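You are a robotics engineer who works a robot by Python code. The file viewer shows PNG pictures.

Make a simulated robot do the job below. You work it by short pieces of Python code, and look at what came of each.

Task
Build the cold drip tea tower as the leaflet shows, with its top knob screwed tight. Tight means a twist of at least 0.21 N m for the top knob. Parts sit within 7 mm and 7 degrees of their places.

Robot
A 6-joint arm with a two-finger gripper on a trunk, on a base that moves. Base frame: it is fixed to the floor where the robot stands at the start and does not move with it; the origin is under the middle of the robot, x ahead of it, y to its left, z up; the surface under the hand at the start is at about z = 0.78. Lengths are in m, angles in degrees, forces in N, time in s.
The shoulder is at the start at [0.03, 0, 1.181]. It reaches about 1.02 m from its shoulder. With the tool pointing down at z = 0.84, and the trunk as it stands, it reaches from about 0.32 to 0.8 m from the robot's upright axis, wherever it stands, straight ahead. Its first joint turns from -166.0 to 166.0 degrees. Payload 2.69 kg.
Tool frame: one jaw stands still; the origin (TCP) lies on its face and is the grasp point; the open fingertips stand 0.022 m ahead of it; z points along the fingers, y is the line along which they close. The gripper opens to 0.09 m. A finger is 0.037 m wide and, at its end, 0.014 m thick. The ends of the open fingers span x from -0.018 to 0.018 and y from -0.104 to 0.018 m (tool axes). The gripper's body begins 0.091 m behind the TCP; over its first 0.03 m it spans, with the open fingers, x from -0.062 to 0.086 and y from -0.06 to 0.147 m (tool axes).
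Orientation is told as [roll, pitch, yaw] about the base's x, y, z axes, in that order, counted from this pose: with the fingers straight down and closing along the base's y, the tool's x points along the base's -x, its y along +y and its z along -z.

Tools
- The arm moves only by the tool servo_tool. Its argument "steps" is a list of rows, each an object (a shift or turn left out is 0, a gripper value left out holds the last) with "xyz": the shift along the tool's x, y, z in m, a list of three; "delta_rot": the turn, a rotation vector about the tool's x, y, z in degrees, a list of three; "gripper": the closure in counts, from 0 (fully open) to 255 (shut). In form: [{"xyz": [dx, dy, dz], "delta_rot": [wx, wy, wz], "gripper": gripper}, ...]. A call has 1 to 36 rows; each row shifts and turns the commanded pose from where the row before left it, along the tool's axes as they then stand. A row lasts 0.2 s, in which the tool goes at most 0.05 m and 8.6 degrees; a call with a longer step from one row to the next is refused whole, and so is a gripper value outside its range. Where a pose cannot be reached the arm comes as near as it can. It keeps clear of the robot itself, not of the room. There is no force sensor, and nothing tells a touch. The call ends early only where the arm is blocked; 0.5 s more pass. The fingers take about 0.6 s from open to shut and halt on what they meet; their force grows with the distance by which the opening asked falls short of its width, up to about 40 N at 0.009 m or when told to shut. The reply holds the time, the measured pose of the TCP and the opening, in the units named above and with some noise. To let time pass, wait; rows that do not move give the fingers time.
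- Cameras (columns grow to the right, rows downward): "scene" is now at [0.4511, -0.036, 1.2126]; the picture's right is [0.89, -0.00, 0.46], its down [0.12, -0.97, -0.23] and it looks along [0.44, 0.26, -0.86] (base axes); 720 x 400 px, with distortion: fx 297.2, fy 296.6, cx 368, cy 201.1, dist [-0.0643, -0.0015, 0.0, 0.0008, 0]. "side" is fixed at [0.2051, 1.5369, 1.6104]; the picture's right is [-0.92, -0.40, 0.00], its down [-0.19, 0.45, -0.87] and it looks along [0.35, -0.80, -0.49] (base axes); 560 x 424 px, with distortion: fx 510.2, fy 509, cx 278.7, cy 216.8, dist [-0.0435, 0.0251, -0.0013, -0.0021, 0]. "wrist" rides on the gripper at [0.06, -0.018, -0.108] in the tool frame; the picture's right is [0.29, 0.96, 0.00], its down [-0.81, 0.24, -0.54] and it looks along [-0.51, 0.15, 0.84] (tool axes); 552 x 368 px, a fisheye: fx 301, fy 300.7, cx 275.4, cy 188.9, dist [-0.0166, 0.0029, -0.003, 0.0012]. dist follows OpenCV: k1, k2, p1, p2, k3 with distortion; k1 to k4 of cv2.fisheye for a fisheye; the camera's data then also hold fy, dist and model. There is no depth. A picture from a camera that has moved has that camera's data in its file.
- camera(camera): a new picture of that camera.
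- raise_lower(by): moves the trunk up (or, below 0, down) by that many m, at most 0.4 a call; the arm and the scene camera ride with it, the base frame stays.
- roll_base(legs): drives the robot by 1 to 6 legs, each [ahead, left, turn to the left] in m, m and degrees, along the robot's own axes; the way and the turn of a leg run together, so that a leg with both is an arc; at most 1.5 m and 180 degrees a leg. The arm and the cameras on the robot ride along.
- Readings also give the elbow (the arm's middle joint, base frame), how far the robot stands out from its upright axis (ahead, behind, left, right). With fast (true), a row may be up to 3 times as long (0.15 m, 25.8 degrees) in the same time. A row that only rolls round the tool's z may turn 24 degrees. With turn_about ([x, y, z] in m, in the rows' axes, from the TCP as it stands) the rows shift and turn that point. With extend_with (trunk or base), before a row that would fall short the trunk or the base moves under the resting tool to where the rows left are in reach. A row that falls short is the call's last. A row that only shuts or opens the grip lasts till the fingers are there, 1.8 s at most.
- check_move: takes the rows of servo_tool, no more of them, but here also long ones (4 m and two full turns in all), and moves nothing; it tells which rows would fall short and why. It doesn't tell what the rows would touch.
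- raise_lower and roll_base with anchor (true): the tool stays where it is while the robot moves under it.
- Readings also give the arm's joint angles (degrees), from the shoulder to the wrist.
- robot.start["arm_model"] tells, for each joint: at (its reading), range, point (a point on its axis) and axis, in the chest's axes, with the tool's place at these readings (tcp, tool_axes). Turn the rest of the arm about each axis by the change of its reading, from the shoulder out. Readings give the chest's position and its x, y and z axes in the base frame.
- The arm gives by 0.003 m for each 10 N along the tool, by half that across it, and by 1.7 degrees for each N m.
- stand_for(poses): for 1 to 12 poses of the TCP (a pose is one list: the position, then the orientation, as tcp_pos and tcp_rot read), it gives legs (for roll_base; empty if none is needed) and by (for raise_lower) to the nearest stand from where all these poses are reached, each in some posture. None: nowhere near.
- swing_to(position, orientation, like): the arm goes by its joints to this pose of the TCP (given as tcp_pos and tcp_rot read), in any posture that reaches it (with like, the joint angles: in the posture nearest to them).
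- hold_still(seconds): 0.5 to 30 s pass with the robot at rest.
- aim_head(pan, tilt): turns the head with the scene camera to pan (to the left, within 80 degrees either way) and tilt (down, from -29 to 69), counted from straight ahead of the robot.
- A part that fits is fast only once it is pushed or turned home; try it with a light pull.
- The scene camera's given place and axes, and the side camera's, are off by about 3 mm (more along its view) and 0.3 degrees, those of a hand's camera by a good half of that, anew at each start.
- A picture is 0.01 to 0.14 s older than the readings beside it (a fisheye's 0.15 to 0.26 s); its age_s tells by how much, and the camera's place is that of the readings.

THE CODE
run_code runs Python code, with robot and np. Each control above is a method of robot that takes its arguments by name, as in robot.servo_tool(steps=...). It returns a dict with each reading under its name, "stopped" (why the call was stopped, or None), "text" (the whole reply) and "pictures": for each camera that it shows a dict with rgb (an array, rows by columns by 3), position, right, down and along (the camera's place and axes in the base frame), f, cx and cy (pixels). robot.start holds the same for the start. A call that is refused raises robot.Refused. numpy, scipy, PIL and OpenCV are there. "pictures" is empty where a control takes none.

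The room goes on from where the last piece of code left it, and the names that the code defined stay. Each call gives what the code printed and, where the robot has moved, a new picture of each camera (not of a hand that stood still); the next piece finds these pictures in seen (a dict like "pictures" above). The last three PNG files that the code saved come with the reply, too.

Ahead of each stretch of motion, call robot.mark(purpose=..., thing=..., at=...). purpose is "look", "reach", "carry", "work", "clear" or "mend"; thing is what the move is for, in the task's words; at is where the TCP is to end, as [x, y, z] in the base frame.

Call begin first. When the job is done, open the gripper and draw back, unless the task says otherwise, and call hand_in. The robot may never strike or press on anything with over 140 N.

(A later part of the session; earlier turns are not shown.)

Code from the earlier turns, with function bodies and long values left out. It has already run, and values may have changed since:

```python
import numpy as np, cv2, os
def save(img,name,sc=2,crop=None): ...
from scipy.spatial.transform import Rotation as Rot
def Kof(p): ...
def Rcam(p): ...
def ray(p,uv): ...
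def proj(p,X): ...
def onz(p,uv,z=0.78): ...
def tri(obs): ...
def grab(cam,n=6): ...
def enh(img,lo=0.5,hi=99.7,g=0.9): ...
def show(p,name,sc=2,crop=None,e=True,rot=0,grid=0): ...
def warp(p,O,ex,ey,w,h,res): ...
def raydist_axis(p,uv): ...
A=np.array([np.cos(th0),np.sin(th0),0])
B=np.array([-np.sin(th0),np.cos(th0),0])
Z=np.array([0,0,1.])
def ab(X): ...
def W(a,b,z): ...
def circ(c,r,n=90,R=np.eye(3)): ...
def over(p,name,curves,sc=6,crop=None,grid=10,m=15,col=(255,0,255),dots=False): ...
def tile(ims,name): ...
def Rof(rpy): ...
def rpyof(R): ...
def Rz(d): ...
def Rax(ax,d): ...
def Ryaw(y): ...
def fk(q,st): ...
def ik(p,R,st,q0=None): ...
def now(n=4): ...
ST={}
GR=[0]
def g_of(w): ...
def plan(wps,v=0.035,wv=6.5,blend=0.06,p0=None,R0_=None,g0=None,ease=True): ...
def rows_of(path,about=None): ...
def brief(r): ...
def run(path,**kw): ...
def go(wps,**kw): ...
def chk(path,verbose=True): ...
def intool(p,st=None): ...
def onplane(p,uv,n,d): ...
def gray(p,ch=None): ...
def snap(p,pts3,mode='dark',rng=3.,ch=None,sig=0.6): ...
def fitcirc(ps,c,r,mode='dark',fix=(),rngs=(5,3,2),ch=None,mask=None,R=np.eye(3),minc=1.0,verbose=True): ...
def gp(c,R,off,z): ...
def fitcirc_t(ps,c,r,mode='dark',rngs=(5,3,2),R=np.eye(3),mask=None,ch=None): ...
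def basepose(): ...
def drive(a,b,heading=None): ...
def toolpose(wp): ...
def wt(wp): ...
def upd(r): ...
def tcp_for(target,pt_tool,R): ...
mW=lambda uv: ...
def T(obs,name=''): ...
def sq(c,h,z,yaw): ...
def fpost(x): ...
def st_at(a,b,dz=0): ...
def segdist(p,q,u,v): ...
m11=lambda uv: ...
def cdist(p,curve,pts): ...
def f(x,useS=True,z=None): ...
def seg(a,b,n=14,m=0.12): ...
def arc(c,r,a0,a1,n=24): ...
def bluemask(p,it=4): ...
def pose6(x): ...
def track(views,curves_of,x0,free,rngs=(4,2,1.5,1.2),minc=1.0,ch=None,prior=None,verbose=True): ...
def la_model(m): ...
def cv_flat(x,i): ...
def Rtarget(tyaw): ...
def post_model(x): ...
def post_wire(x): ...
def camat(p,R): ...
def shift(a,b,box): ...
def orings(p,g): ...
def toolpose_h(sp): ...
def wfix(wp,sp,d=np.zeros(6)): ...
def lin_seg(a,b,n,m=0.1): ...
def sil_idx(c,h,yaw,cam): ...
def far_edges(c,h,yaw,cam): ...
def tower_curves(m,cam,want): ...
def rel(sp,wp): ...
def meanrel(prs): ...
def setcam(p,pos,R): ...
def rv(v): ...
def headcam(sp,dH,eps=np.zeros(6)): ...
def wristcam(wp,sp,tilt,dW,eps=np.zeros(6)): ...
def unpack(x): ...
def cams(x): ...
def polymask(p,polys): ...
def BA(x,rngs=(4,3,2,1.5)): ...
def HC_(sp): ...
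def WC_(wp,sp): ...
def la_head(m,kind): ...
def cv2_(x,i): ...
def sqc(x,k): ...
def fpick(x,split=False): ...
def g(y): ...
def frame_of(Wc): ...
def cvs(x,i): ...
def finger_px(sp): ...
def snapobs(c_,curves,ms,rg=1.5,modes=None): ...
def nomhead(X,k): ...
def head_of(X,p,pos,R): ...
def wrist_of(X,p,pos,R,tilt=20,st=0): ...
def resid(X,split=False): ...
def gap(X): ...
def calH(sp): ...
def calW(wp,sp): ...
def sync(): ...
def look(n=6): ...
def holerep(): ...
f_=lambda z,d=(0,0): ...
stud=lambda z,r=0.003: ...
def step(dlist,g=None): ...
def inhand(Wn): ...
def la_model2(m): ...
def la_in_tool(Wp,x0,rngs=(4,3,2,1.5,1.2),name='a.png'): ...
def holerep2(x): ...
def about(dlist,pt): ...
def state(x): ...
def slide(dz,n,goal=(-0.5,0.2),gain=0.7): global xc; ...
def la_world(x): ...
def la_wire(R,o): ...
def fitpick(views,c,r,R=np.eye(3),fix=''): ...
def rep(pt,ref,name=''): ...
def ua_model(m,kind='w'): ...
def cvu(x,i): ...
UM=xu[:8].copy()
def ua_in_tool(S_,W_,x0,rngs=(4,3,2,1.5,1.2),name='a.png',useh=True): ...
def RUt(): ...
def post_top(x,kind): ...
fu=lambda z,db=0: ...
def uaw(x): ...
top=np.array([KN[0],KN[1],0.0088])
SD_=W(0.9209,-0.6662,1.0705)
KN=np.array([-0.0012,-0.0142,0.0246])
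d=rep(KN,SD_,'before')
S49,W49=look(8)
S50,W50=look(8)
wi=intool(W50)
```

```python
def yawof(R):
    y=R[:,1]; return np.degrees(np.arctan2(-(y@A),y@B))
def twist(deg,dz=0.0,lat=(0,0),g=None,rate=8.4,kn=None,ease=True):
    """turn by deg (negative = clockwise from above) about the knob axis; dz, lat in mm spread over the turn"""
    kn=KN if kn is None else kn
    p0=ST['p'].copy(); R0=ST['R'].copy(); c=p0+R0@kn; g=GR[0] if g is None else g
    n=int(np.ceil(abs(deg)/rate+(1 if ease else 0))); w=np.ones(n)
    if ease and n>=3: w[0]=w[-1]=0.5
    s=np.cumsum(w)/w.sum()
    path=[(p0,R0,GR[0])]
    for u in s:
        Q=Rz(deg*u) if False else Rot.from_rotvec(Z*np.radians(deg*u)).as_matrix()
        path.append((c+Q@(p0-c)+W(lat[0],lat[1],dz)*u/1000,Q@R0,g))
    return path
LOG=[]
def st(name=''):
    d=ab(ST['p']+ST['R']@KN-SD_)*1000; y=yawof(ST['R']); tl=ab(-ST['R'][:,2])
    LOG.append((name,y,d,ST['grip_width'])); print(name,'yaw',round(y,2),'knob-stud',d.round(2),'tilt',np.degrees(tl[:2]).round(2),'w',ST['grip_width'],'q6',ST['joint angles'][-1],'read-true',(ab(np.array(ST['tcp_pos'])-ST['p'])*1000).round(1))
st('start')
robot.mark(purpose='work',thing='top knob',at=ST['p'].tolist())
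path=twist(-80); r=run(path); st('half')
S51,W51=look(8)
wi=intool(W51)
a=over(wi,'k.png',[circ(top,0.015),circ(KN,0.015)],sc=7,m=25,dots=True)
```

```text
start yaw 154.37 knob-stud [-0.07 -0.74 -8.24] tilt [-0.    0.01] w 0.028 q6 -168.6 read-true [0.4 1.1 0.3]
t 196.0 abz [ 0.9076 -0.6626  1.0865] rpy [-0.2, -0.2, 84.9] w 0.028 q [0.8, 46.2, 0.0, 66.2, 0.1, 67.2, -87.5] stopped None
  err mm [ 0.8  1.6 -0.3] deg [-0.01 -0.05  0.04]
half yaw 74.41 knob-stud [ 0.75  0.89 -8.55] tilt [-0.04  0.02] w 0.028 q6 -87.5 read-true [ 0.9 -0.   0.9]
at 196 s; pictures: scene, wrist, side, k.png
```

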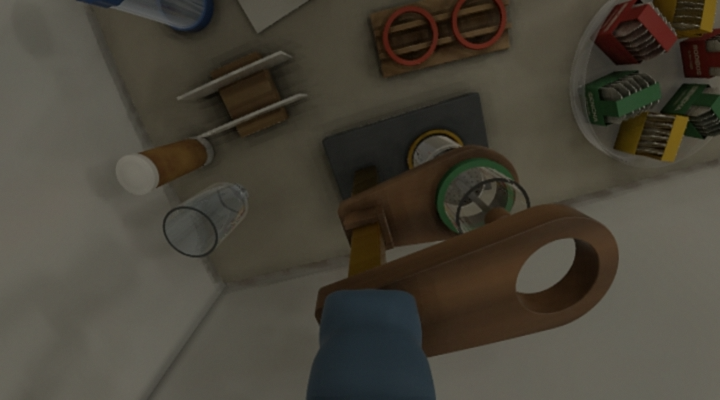

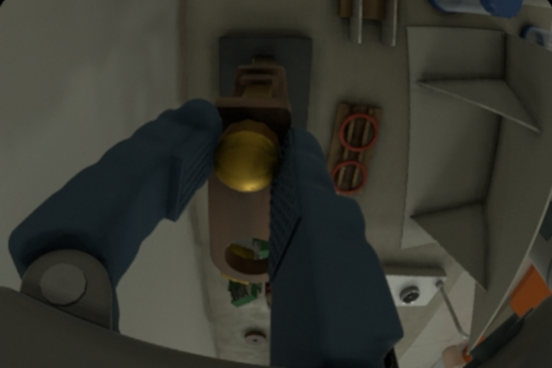

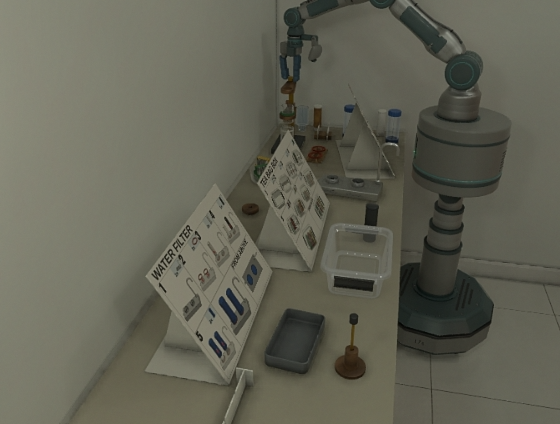

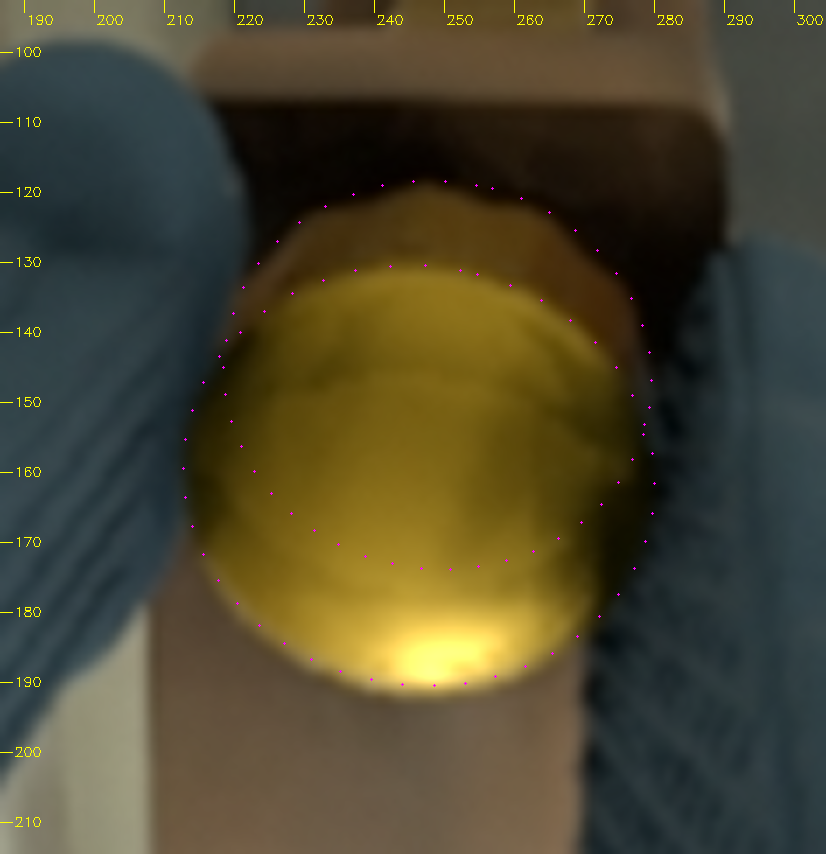

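```python
print(ST['head pan, tilt'],ST['text'])
names=[k for k in globals() if k[0]=='S' and k[1:].isdigit()]
names.sort(key=lambda k:int(k[1:]))
for k in names:
    p=globals()[k]
    if isinstance(p,dict) and 'rgb' in p and p['rgb'].shape[1]==720:
        m=bluemask(p); col=m[250:340,350:385]; 
        v=[250+np.argmax(c) if c.any() else -1 for c in col.T]
        row=np.where(m[380,280:460])[0]
        print(k,np.median(v),(280+row.min(),280+row.max()) if len(row) else None)
tile([show(S50,None,4,(280,240,470,400)),show(S51,None,4,(280,240,470,400))],'k.png')
```

```text
[0.0, 20.0] t: 196.0
tcp_pos: [1.0141, -0.486, 1.0874]
tcp_rot: [-0.2, -0.2, 84.9]
grip_width: 0.028
joint angles: [0.8, 46.2, 0.0, 66.2, 0.1, 67.2, -87.5]
elbow: [0.6455, -0.4698, 1.4321]
joints allow a turn about the tool's z of: [260.0, -80.0]
trunk travel left (down, up): [-0.25, 0.29]
robot x, y, heading: [0.2949, -0.4576, -1.6]
stands out: [0.778, 0.27, 0.27, 0.27]
chest position: [0.3023, -0.4551, 1.1805]
chest axes: [[0.9995, -0.0304, -0.0038], [0.0304, 0.9995, 0.0005], [0.0038, -0.0006, 1.0]]
head pan, tilt: [0.0, 20.0]
S1 -1.0 None
S2 -1.0 None
S4 -1.0 None
S5 -1.0 (np.int64(325), np.int64(422))
S6 -1.0 (np.int64(325), np.int64(422))
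S7 -1.0 (np.int64(325), np.int64(422))
S8 -1.0 (np.int64(326), np.int64(423))
S9 -1.0 None
S10 287.0 (np.int64(312), np.int64(441))
S11 282.0 (np.int64(302), np.int64(434))
S12 281.0 (np.int64(303), np.int64(434))
S13 282.0 (np.int64(302), np.int64(434))
S14 287.0 (np.int64(313), np.int64(442))
S15 287.0 (np.int64(313), np.int64(442))
S16 286.0 (np.int64(313), np.int64(442))
S17 286.0 (np.int64(313), np.int64(442))
S18 286.0 (np.int64(313), np.int64(442))
S19 286.0 (np.int64(313), np.int64(442))
S20 286.0 (np.int64(313), np.int64(442))
S21 287.0 (np.int64(313), np.int64(442))
S22 286.0 (np.int64(309), np.int64(438))
S23 287.0 (np.int64(311), np.int64(459))
S24 288.0 (np.int64(310), np.int64(438))
S25 287.0 (np.int64(310), np.int64(438))
S26 287.0 (np.int64(310), np.int64(439))
S27 287.0 (np.int64(309), np.int64(439))
S28 288.0 (np.int64(311), np.int64(459))
S29 288.0 (np.int64(309), np.int64(438))
S30 287.0 (np.int64(310), np.int64(438))
S31 287.0 (np.int64(310), np.int64(438))
S32 287.0 (np.int64(310), np.int64(438))
S33 287.0 (np.int64(310), np.int64(438))
S34 287.0 (np.int64(305), np.int64(433))
S35 286.0 (np.int64(305), np.int64(433))
S36 286.0 (np.int64(304), np.int64(433))
S37 286.0 (np.int64(304), np.int64(433))
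S38 287.0 (np.int64(304), np.int64(433))
S39 287.0 (np.int64(304), np.int64(433))
S40 287.0 (np.int64(304), np.int64(434))
S41 286.0 (np.int64(304), np.int64(433))
S42 284.0 (np.int64(302), np.int64(433))
S43 283.0 (np.int64(302), np.int64(433))
S44 283.0 (np.int64(302), np.int64(433))
S45 283.0 (np.int64(302), np.int64(433))
S46 282.0 (np.int64(302), np.int64(433))
S47 282.0 (np.int64(302), np.int64(433))
S48 282.0 (np.int64(302), np.int64(433))
S49 282.0 (np.int64(302), np.int64(433))
S50 282.0 (np.int64(302), np.int64(433))
S51 287.0 (np.int64(307), np.int64(435))
at 196 s; pictures: k.png
```

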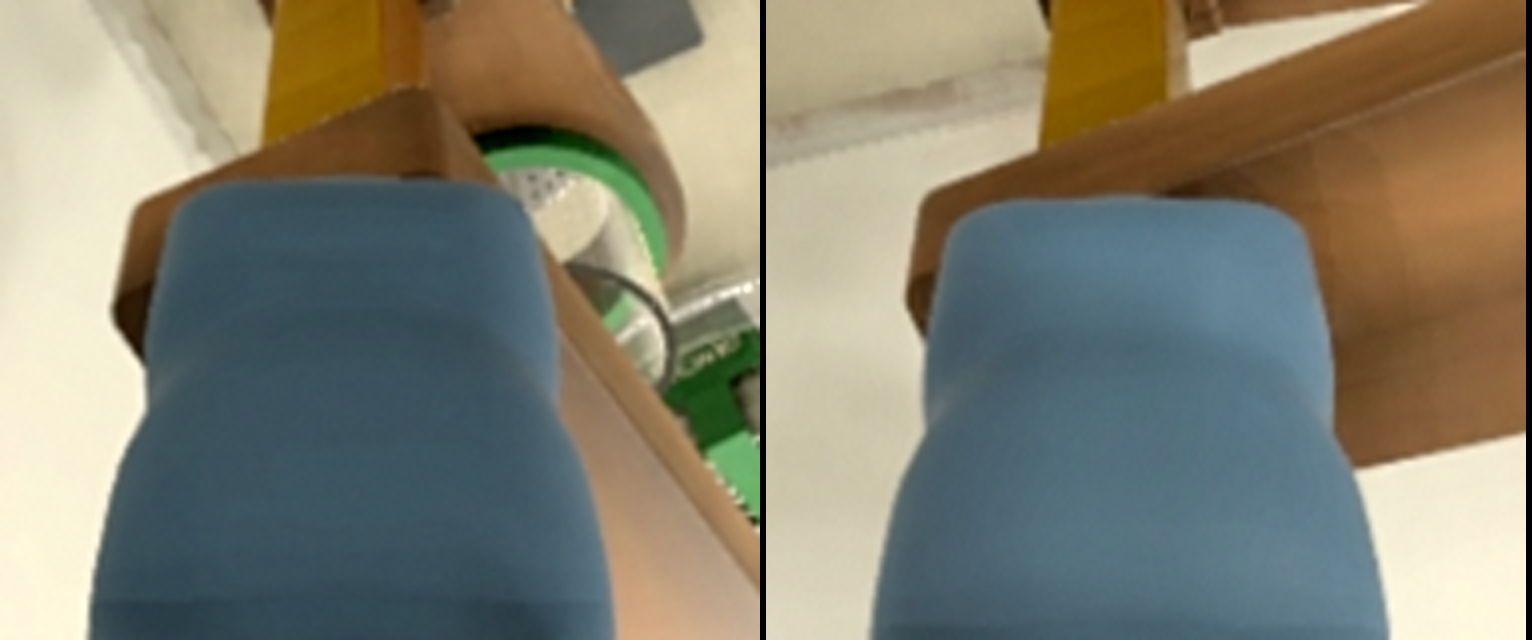

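```python
path=twist(-82,dz=-0.3); r=run(path); st('end1')
S52,W52=look(8)
wi=intool(W52)
a=over(wi,'k.png',[circ(top,0.015),circ(KN,0.015)],sc=7,m=25,dots=True)
sd=grab('side',6); uv=proj(sd,SD_)[0]; show(sd,'sd.png',12,(uv[0]-35,uv[1]-50,uv[0]+45,uv[1]+30))
```

```text
t 198.6 abz [ 0.9241 -0.6516  1.0862] rpy [-0.1, 0.1, 3.0] w 0.028 q [-0.5, 48.7, 0.0, 61.5, -0.2, 69.7, -4.2] stopped None
  err mm [ 1.8 -0.6  0. ] deg [-0.02  0.3   0.15]
end1 yaw -7.44 knob-stud [ 2.44  0.33 -8.85] tilt [0.31 0.01] w 0.028 q6 -4.2 read-true [-0.2 -0.5 -0.6]
at 199 s; pictures: scene, wrist, side, k.png, sd.png
```

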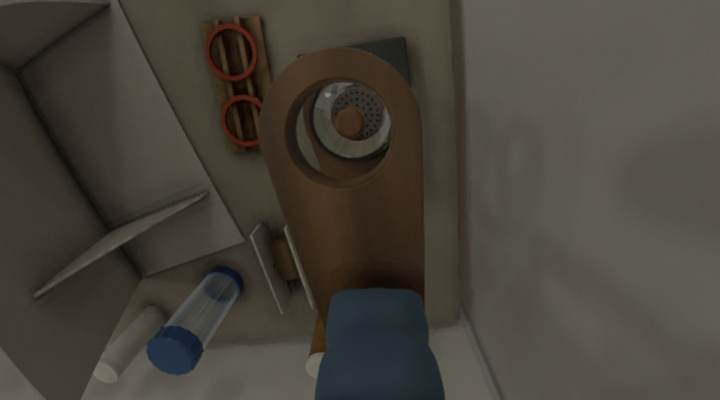

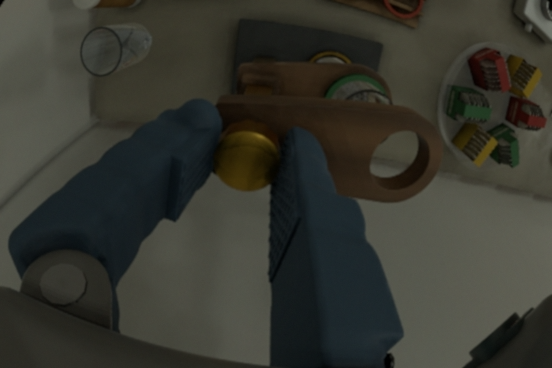

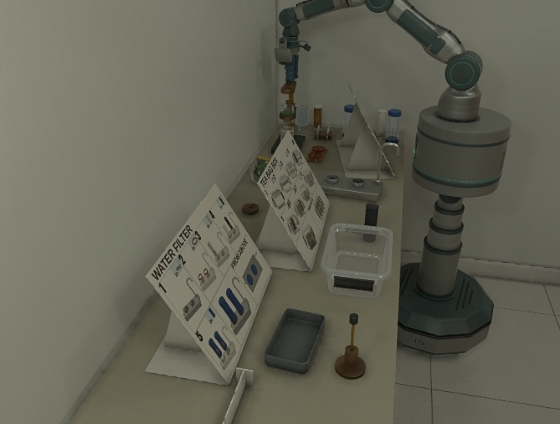

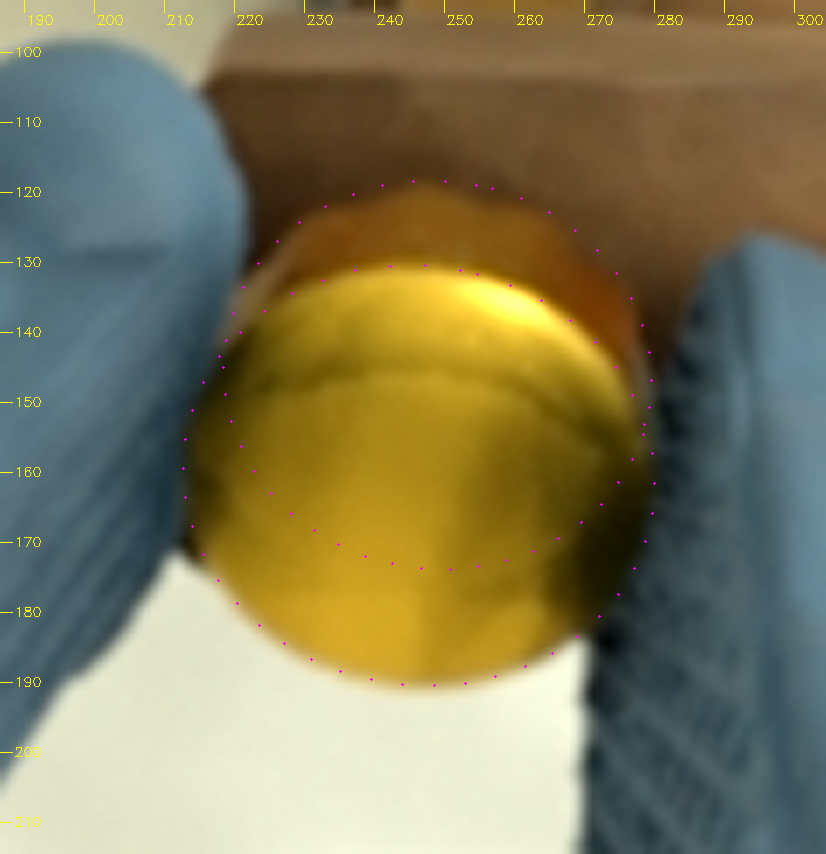

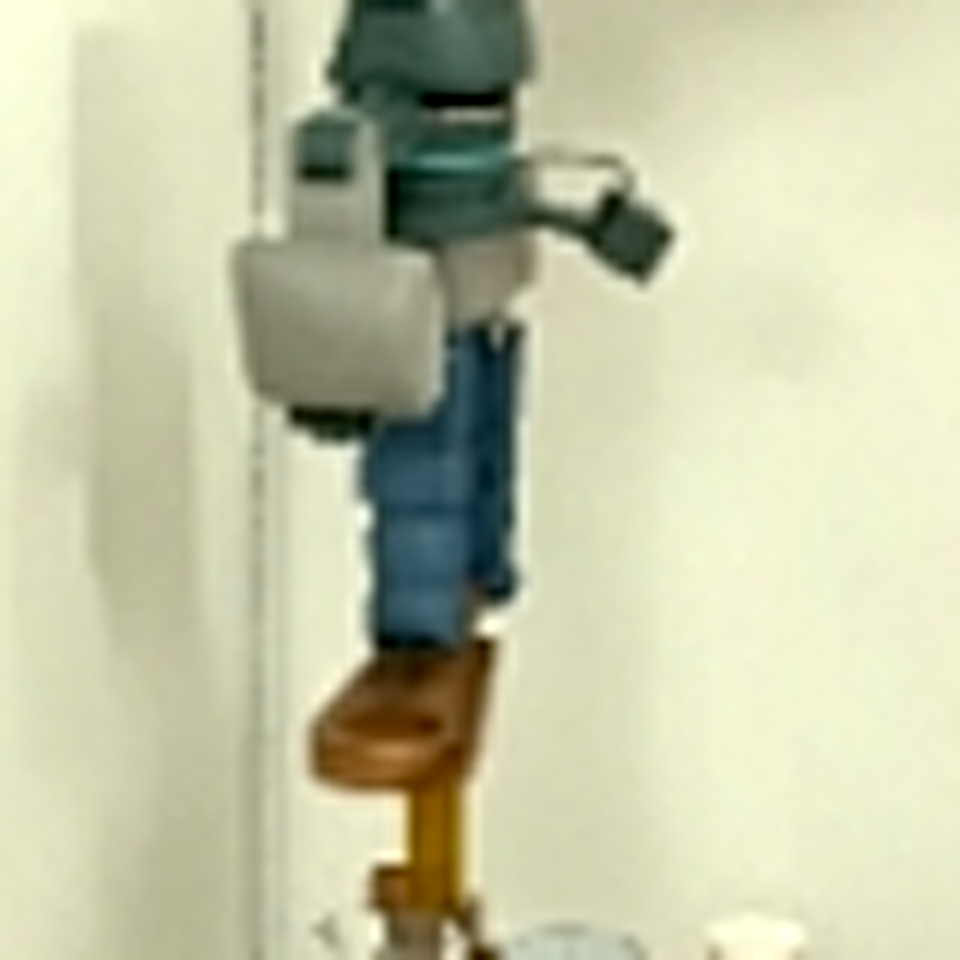

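```python
GO=g_of(0.040); GC=g_of(0.022)
def roll_rows(deg,rate,g):
    n=int(np.ceil(abs(deg)/rate+1)); w=np.ones(n); w[0]=w[-1]=0.5; w*=deg/w.sum()
    return [dict(delta_rot=[0,0,float(-x)],gripper=g) for x in w]
def back(to=155.0,up=0.0,clear=0.0035):
    y=yawof(ST['R'])
    rows=[]
    if abs(up)>0.3: rows.append(dict(xyz=[0,0,-up/1000],gripper=GR[0]))
    rows+= [dict(gripper=GO),dict(xyz=[0,clear,0],gripper=GO)]+roll_rows(to-y,13,GO)
    r=upd(robot.servo_tool(steps=rows,turn_about=[float(KN[0]),float(KN[1]-clear),float(KN[2])])); GR[0]=GO
    brief(r); return r
r=back(155.0,up=2.2); st('back1')
r=upd(robot.hold_still(seconds=0.5))
S53,W53=look(8)
KA=SD_+W(-0.07,-0.74,-8.85)/1000
a=over(W53,'k.png',[circ(KA,0.015),circ(KA+Z*0.0158,0.015)],sc=7,m=35,dots=True)
print('knob in tool',ST['R'].T@(KA-ST['p']))
```

```text
Traceback (most recent call last):
  File "code97", line 12, in <module>
    r=back(155.0,up=2.2); st('back1')
  File "code97", line 10, in back
    r=upd(robot.servo_tool(steps=rows,turn_about=[float(KN[0]),float(KN[1]-clear),float(KN[2])])); GR[0]=GO
          ~~~~~~~~~~~~~~~~^^^^^^^^^^^^^^^^^^^^^^^^^^^^^^^^^^^^^^^^^^^^^^^^^^^^^^^^^^^^^^^^^^^^^^
Refused: row 5 steps farther than a row can; nothing moved
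at 199 s; pictures: scene, wrist, side
```

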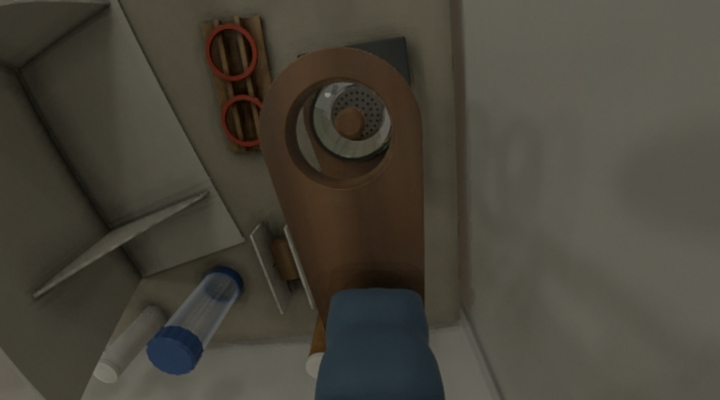

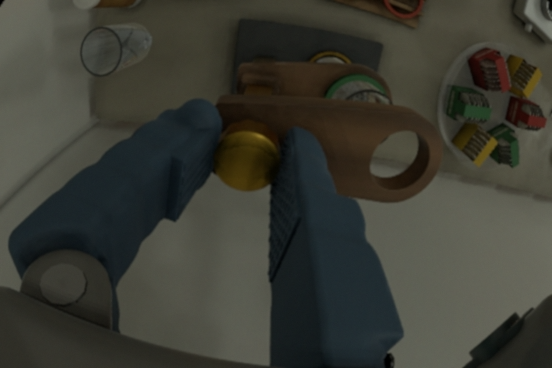

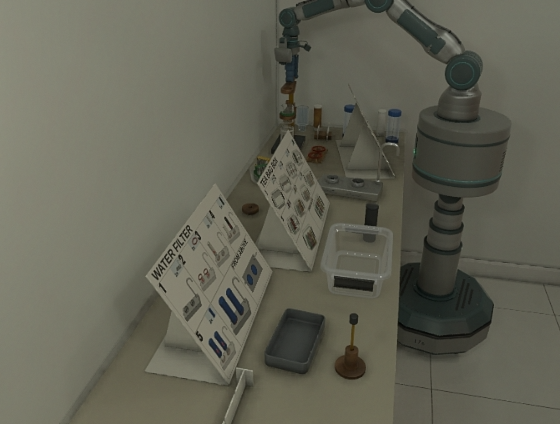

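```python
def back(to=155.0,up=0.0,clear=0.0035):
    y=yawof(ST['R'])
    rows=[]
    if abs(up)>0.3: rows.append(dict(xyz=[0,0,-up/1000],gripper=GR[0]))
    rows+= [dict(gripper=GO),dict(xyz=[0,clear,0],gripper=GO)]+roll_rows(to-y,8.5,GO)
    r=upd(robot.servo_tool(steps=rows,turn_about=[float(KN[0]),float(KN[1]-clear),float(KN[2])])); GR[0]=GO
    brief(r); return r
r=back(155.0,up=2.2); st('back1')
S53,W53=look(8)
KA=SD_+W(-0.07,-0.74,-8.85)/1000
a=over(W53,'k.png',[circ(KA,0.015),circ(KA+Z*0.0158,0.015)],sc=7,m=35,dots=True)
print('knob in tool',ST['R'].T@(KA-ST['p']))
```

```text
t 204.0 abz [ 0.9154 -0.681   1.0875] rpy [0.1, -0.2, 165.0] w 0.0394 q [2.0, 48.3, 0.0, 61.9, -0.1, 69.7, -168.6] stopped None
back1 yaw 154.39 knob-stud [-0.53 -1.51 -7.63] tilt [0.14 0.2 ] w 0.0394 q6 -168.6 read-true [ 0.6  0.6 -0.7]
knob in tool [-0.0011 -0.0151  0.0258]
at 204 s; pictures: scene, wrist, side, k.png
```

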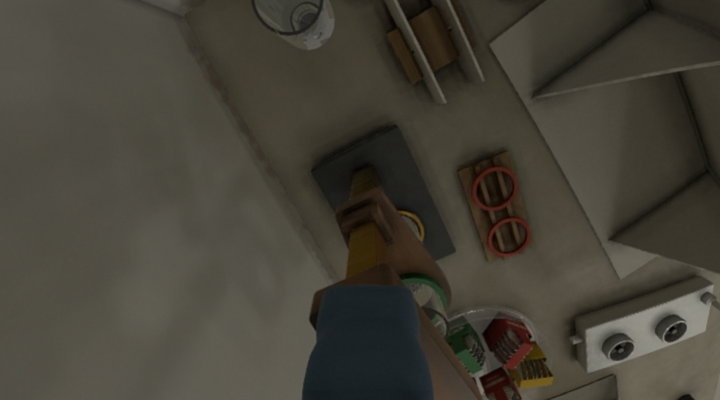

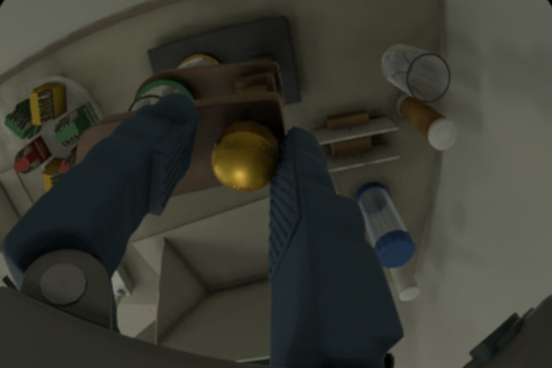

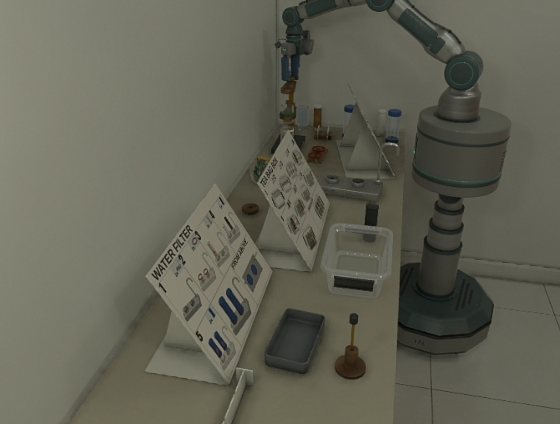

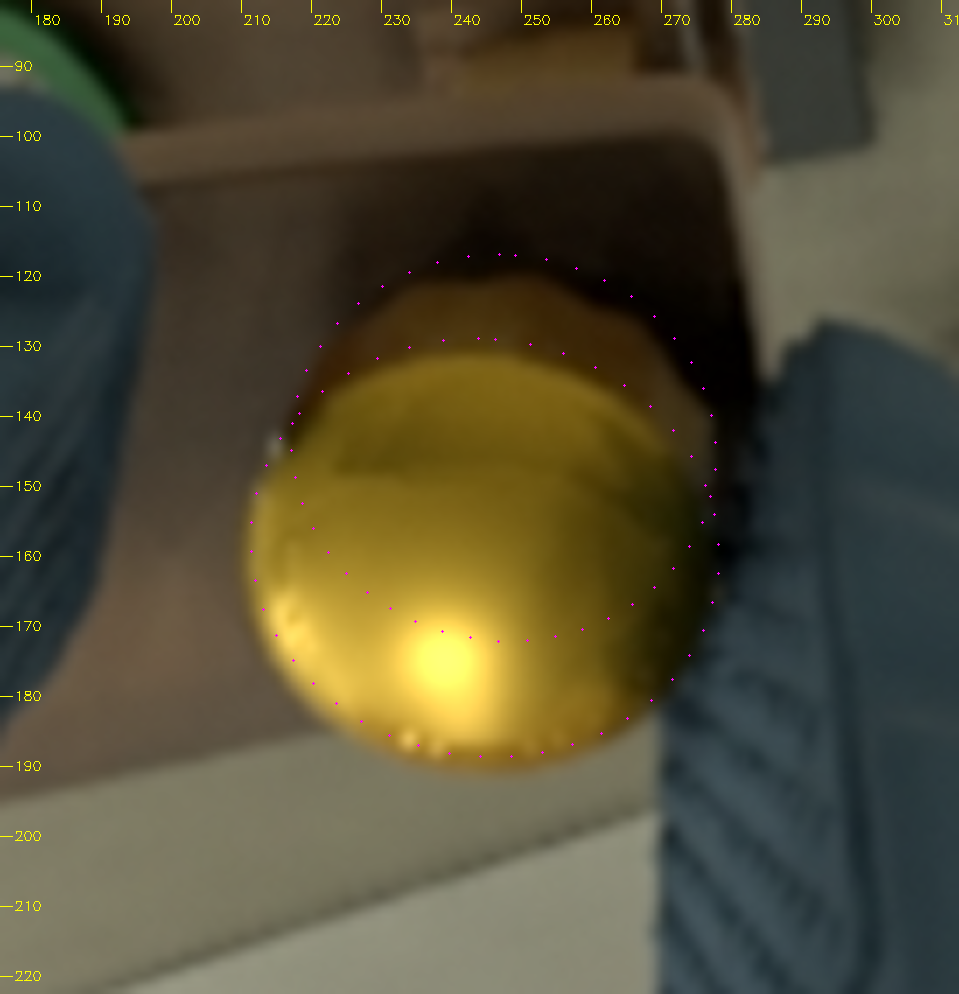

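```python
def stroke(shift_mm=(0,0,0),to=-18.0,dz=0.6,lat=(0,0),gc=None):
    gc=GC if gc is None else gc
    y=yawof(ST['R'])
    rows=[dict(xyz=[float(s)/1000 for s in shift_mm],gripper=g_of(0.034)),dict(gripper=gc)]
    rr=roll_rows(to-y,8.5,gc); tot=sum(x['delta_rot'][2] for x in rr); R=ST['R'].copy()
    for x in rr:
        f=x['delta_rot'][2]/tot
        x['xyz']=(R.T@(W(lat[0],lat[1],0)*f/1000)+np.array([0,0,dz*f/1000])).tolist()
        R=R@Rot.from_rotvec(np.radians(x['delta_rot'])).as_matrix()
    r=upd(robot.servo_tool(steps=rows+rr,turn_about=[float(v) for v in KN])); GR[0]=gc
    brief(r); return r
r=stroke((-0.7,-1.8,1.2),to=-18,dz=0.6); st('end2')
S54,W54=look(8)
a=over(intool(W54),'k.png',[circ(top,0.015),circ(KN,0.015)],sc=7,m=25,dots=True)
```

```text
t 209.7 abz [ 0.9257 -0.6524  1.0866] rpy [0.1, -0.1, -7.3] w 0.0287 q [-0.3, 48.6, 0.0, 61.6, 0.1, 69.4, 5.8] stopped None
end2 yaw -17.81 knob-stud [ 1.66  0.06 -8.61] tilt [-0.06 -0.28] w 0.0287 q6 5.8 read-true [-0.7 -0.1  0.5]
at 210 s; pictures: scene, wrist, side, k.png
```

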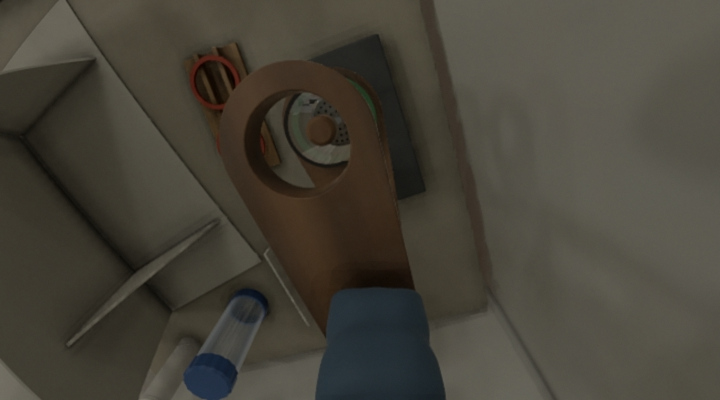

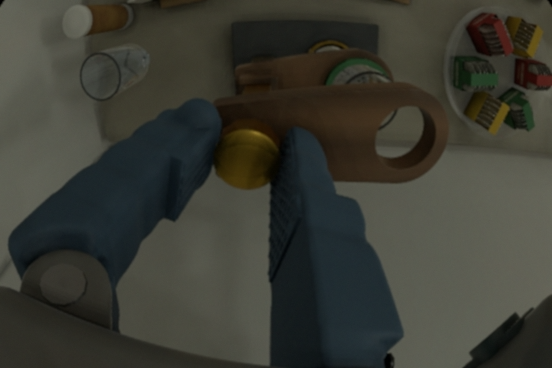

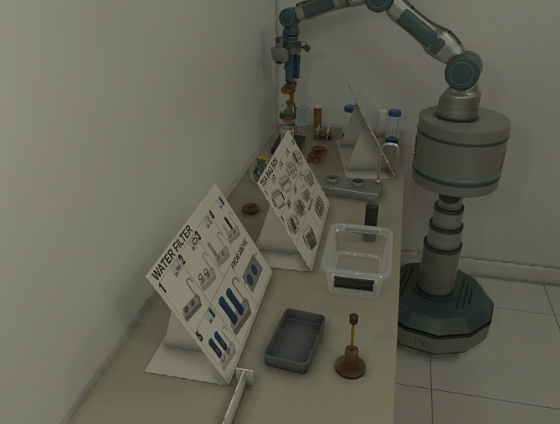

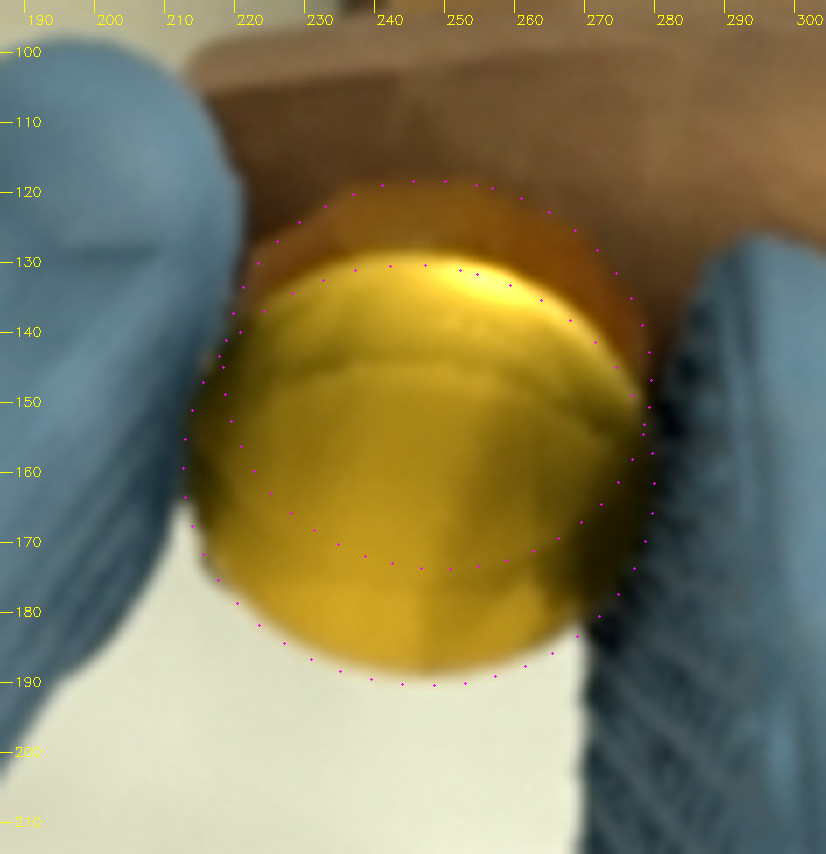

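```python
print(UM)
tile([show(W52,None,6,(190,80,330,210)),show(W54,None,6,(190,80,330,210))],'k.png')
tile([show(W50,None,6,(180,80,310,210)),show(W53,None,6,(180,80,310,210))],'k2.png')
```

```text
[0.0188 0.0283 0.0149 0.084  0.0062 0.0214 0.086  0.0197]
at 210 s; pictures: k.png, k2.png
```

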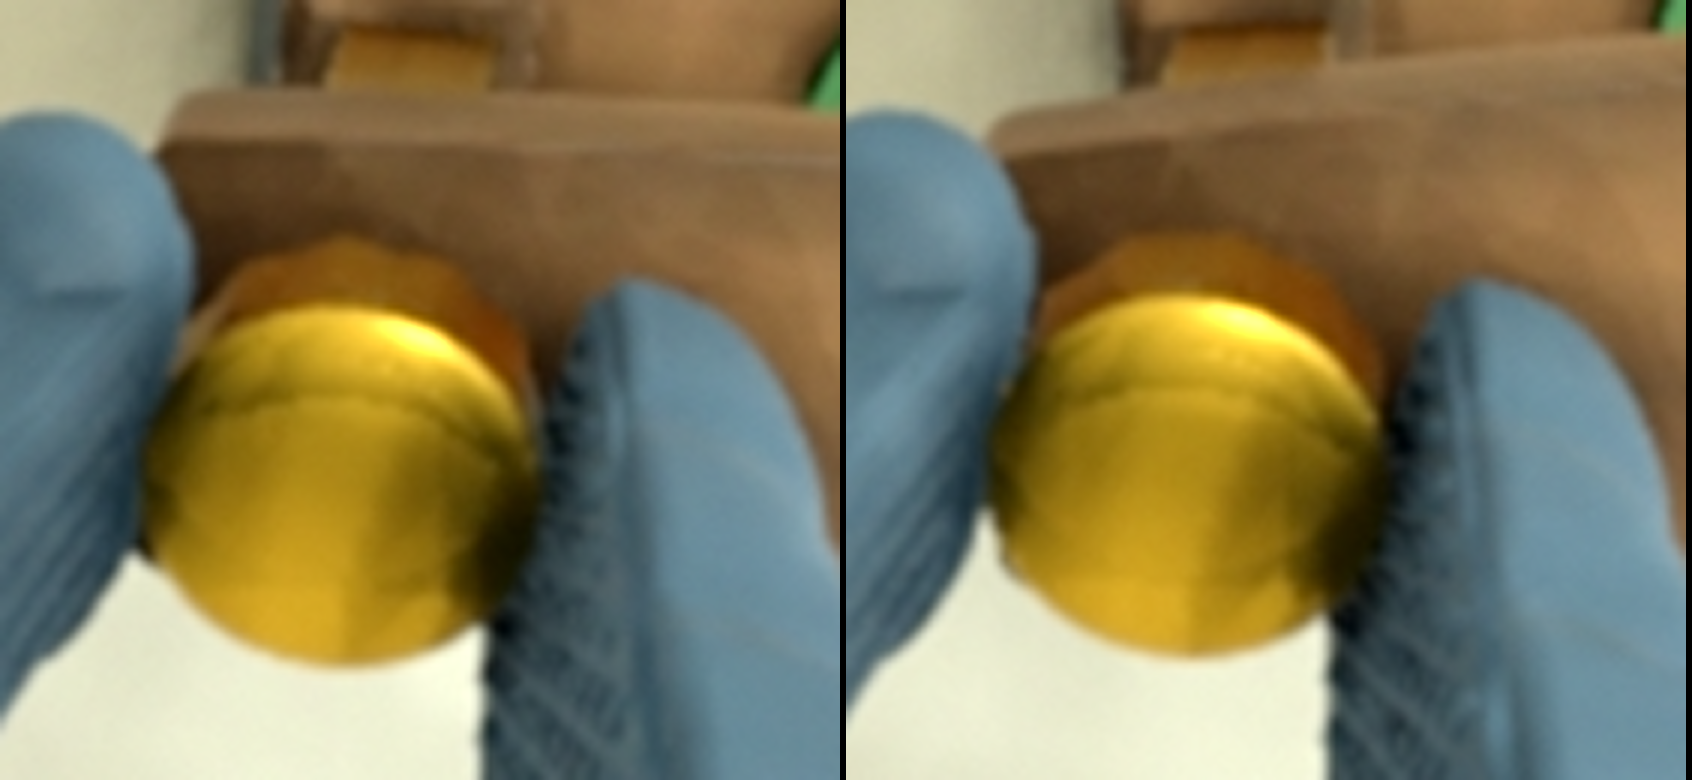

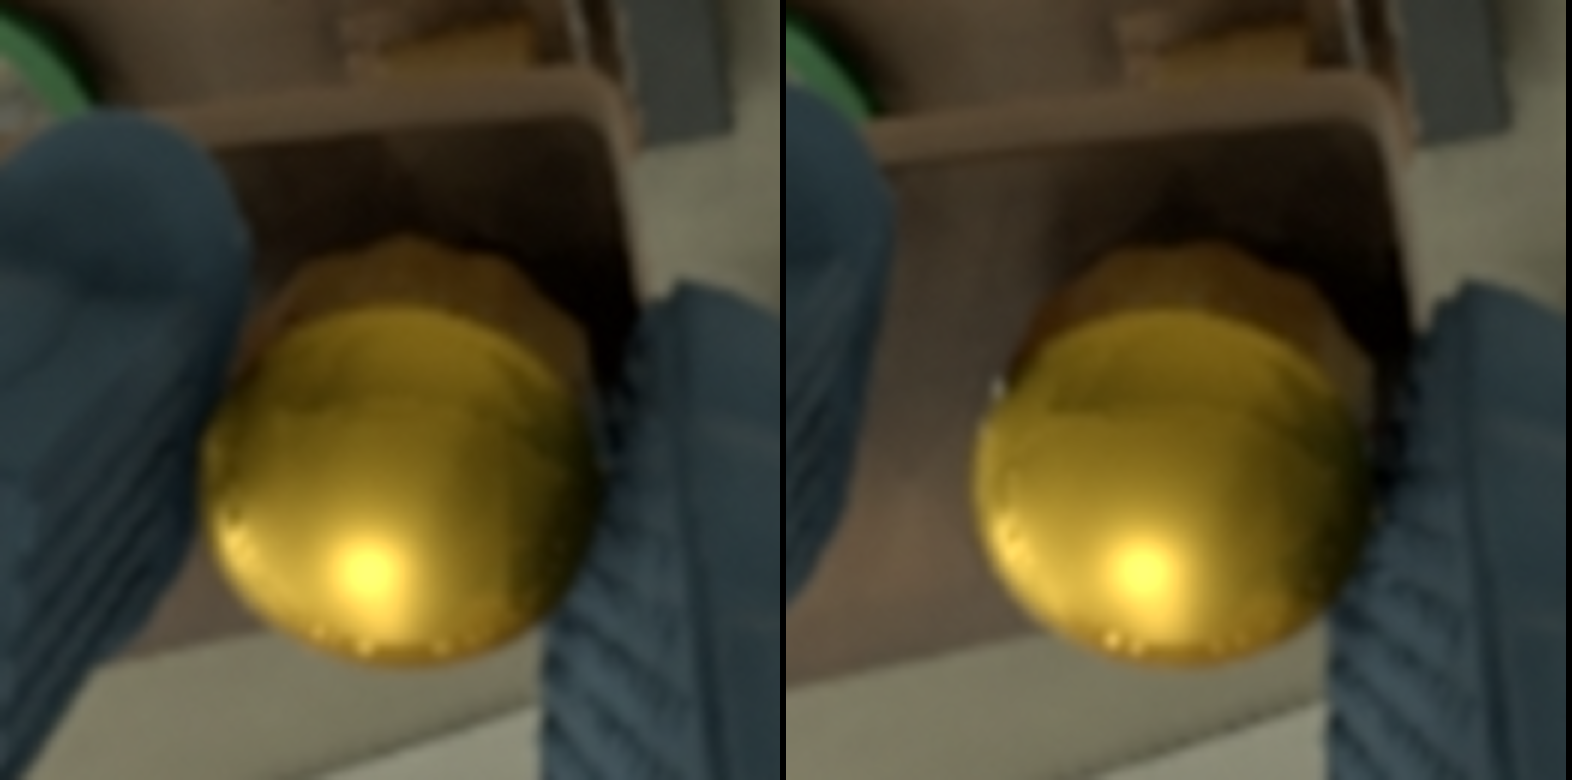

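```python
def ua_pose(x):
    R0=np.c_[B,-A,Z]; R=Rot.from_rotvec(W(x[3],x[4],0)).as_matrix()@Rot.from_rotvec(Z*x[5]).as_matrix()@R0
    return W(x[0],x[1],x[2]),R
def ua_curves(x,i=0):
    p,R=ua_pose(x); cs=ua_model(UM,'w')[4:9]
    return [(c-np.array([0,0,UM[2]]))@R.T+p for c in cs]
x0=np.array([0.9213,-0.6660,1.0555,np.radians(-2),0,np.radians(1.5)])
def fit_ua(Sx,Wx,x0=x0,show_=None):
    pr=lambda x:np.r_[(x[2]-1.0555)/0.001,(x[4])/0.01]
    x=track([Sx,Wx],ua_curves,x0,[0,1,2,3,4,5],rngs=(3,2,1.5,1.2),prior=pr,verbose=False)
    print('arm',x[:3].round(4),np.degrees(x[3:]).round(2))
    if show_: tile([over(Sx,None,ua_curves(x),sc=3,dots=True),over(Wx,None,ua_curves(x),sc=3,dots=True)],show_)
    return x
xs={}
for n,(Sx,Wx) in dict(a50=(S50,W50),a51=(S51,W51),a52=(S52,W52),a53=(S53,W53),a54=(S54,W54)).items():
    xs[n]=fit_ua(Sx,Wx,show_='k%s.png'%n if n in('a52','a54','a53') else None)
```

```text
arm [ 0.9217 -0.6665  1.0566] [-1.99 -0.82  1.81]
arm [ 0.922  -0.6652  1.0563] [-2.82 -0.15  1.83]
arm [ 0.9207 -0.6648  1.0588] [-4.01 -0.56 -0.14]
arm [ 0.9211 -0.6661  1.0567] [-1.9  -0.02  1.65]
arm [ 0.922  -0.6653  1.0578] [-2.68 -2.97  1.59]
at 210 s; pictures: ka52.png, ka53.png, ka54.png
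```

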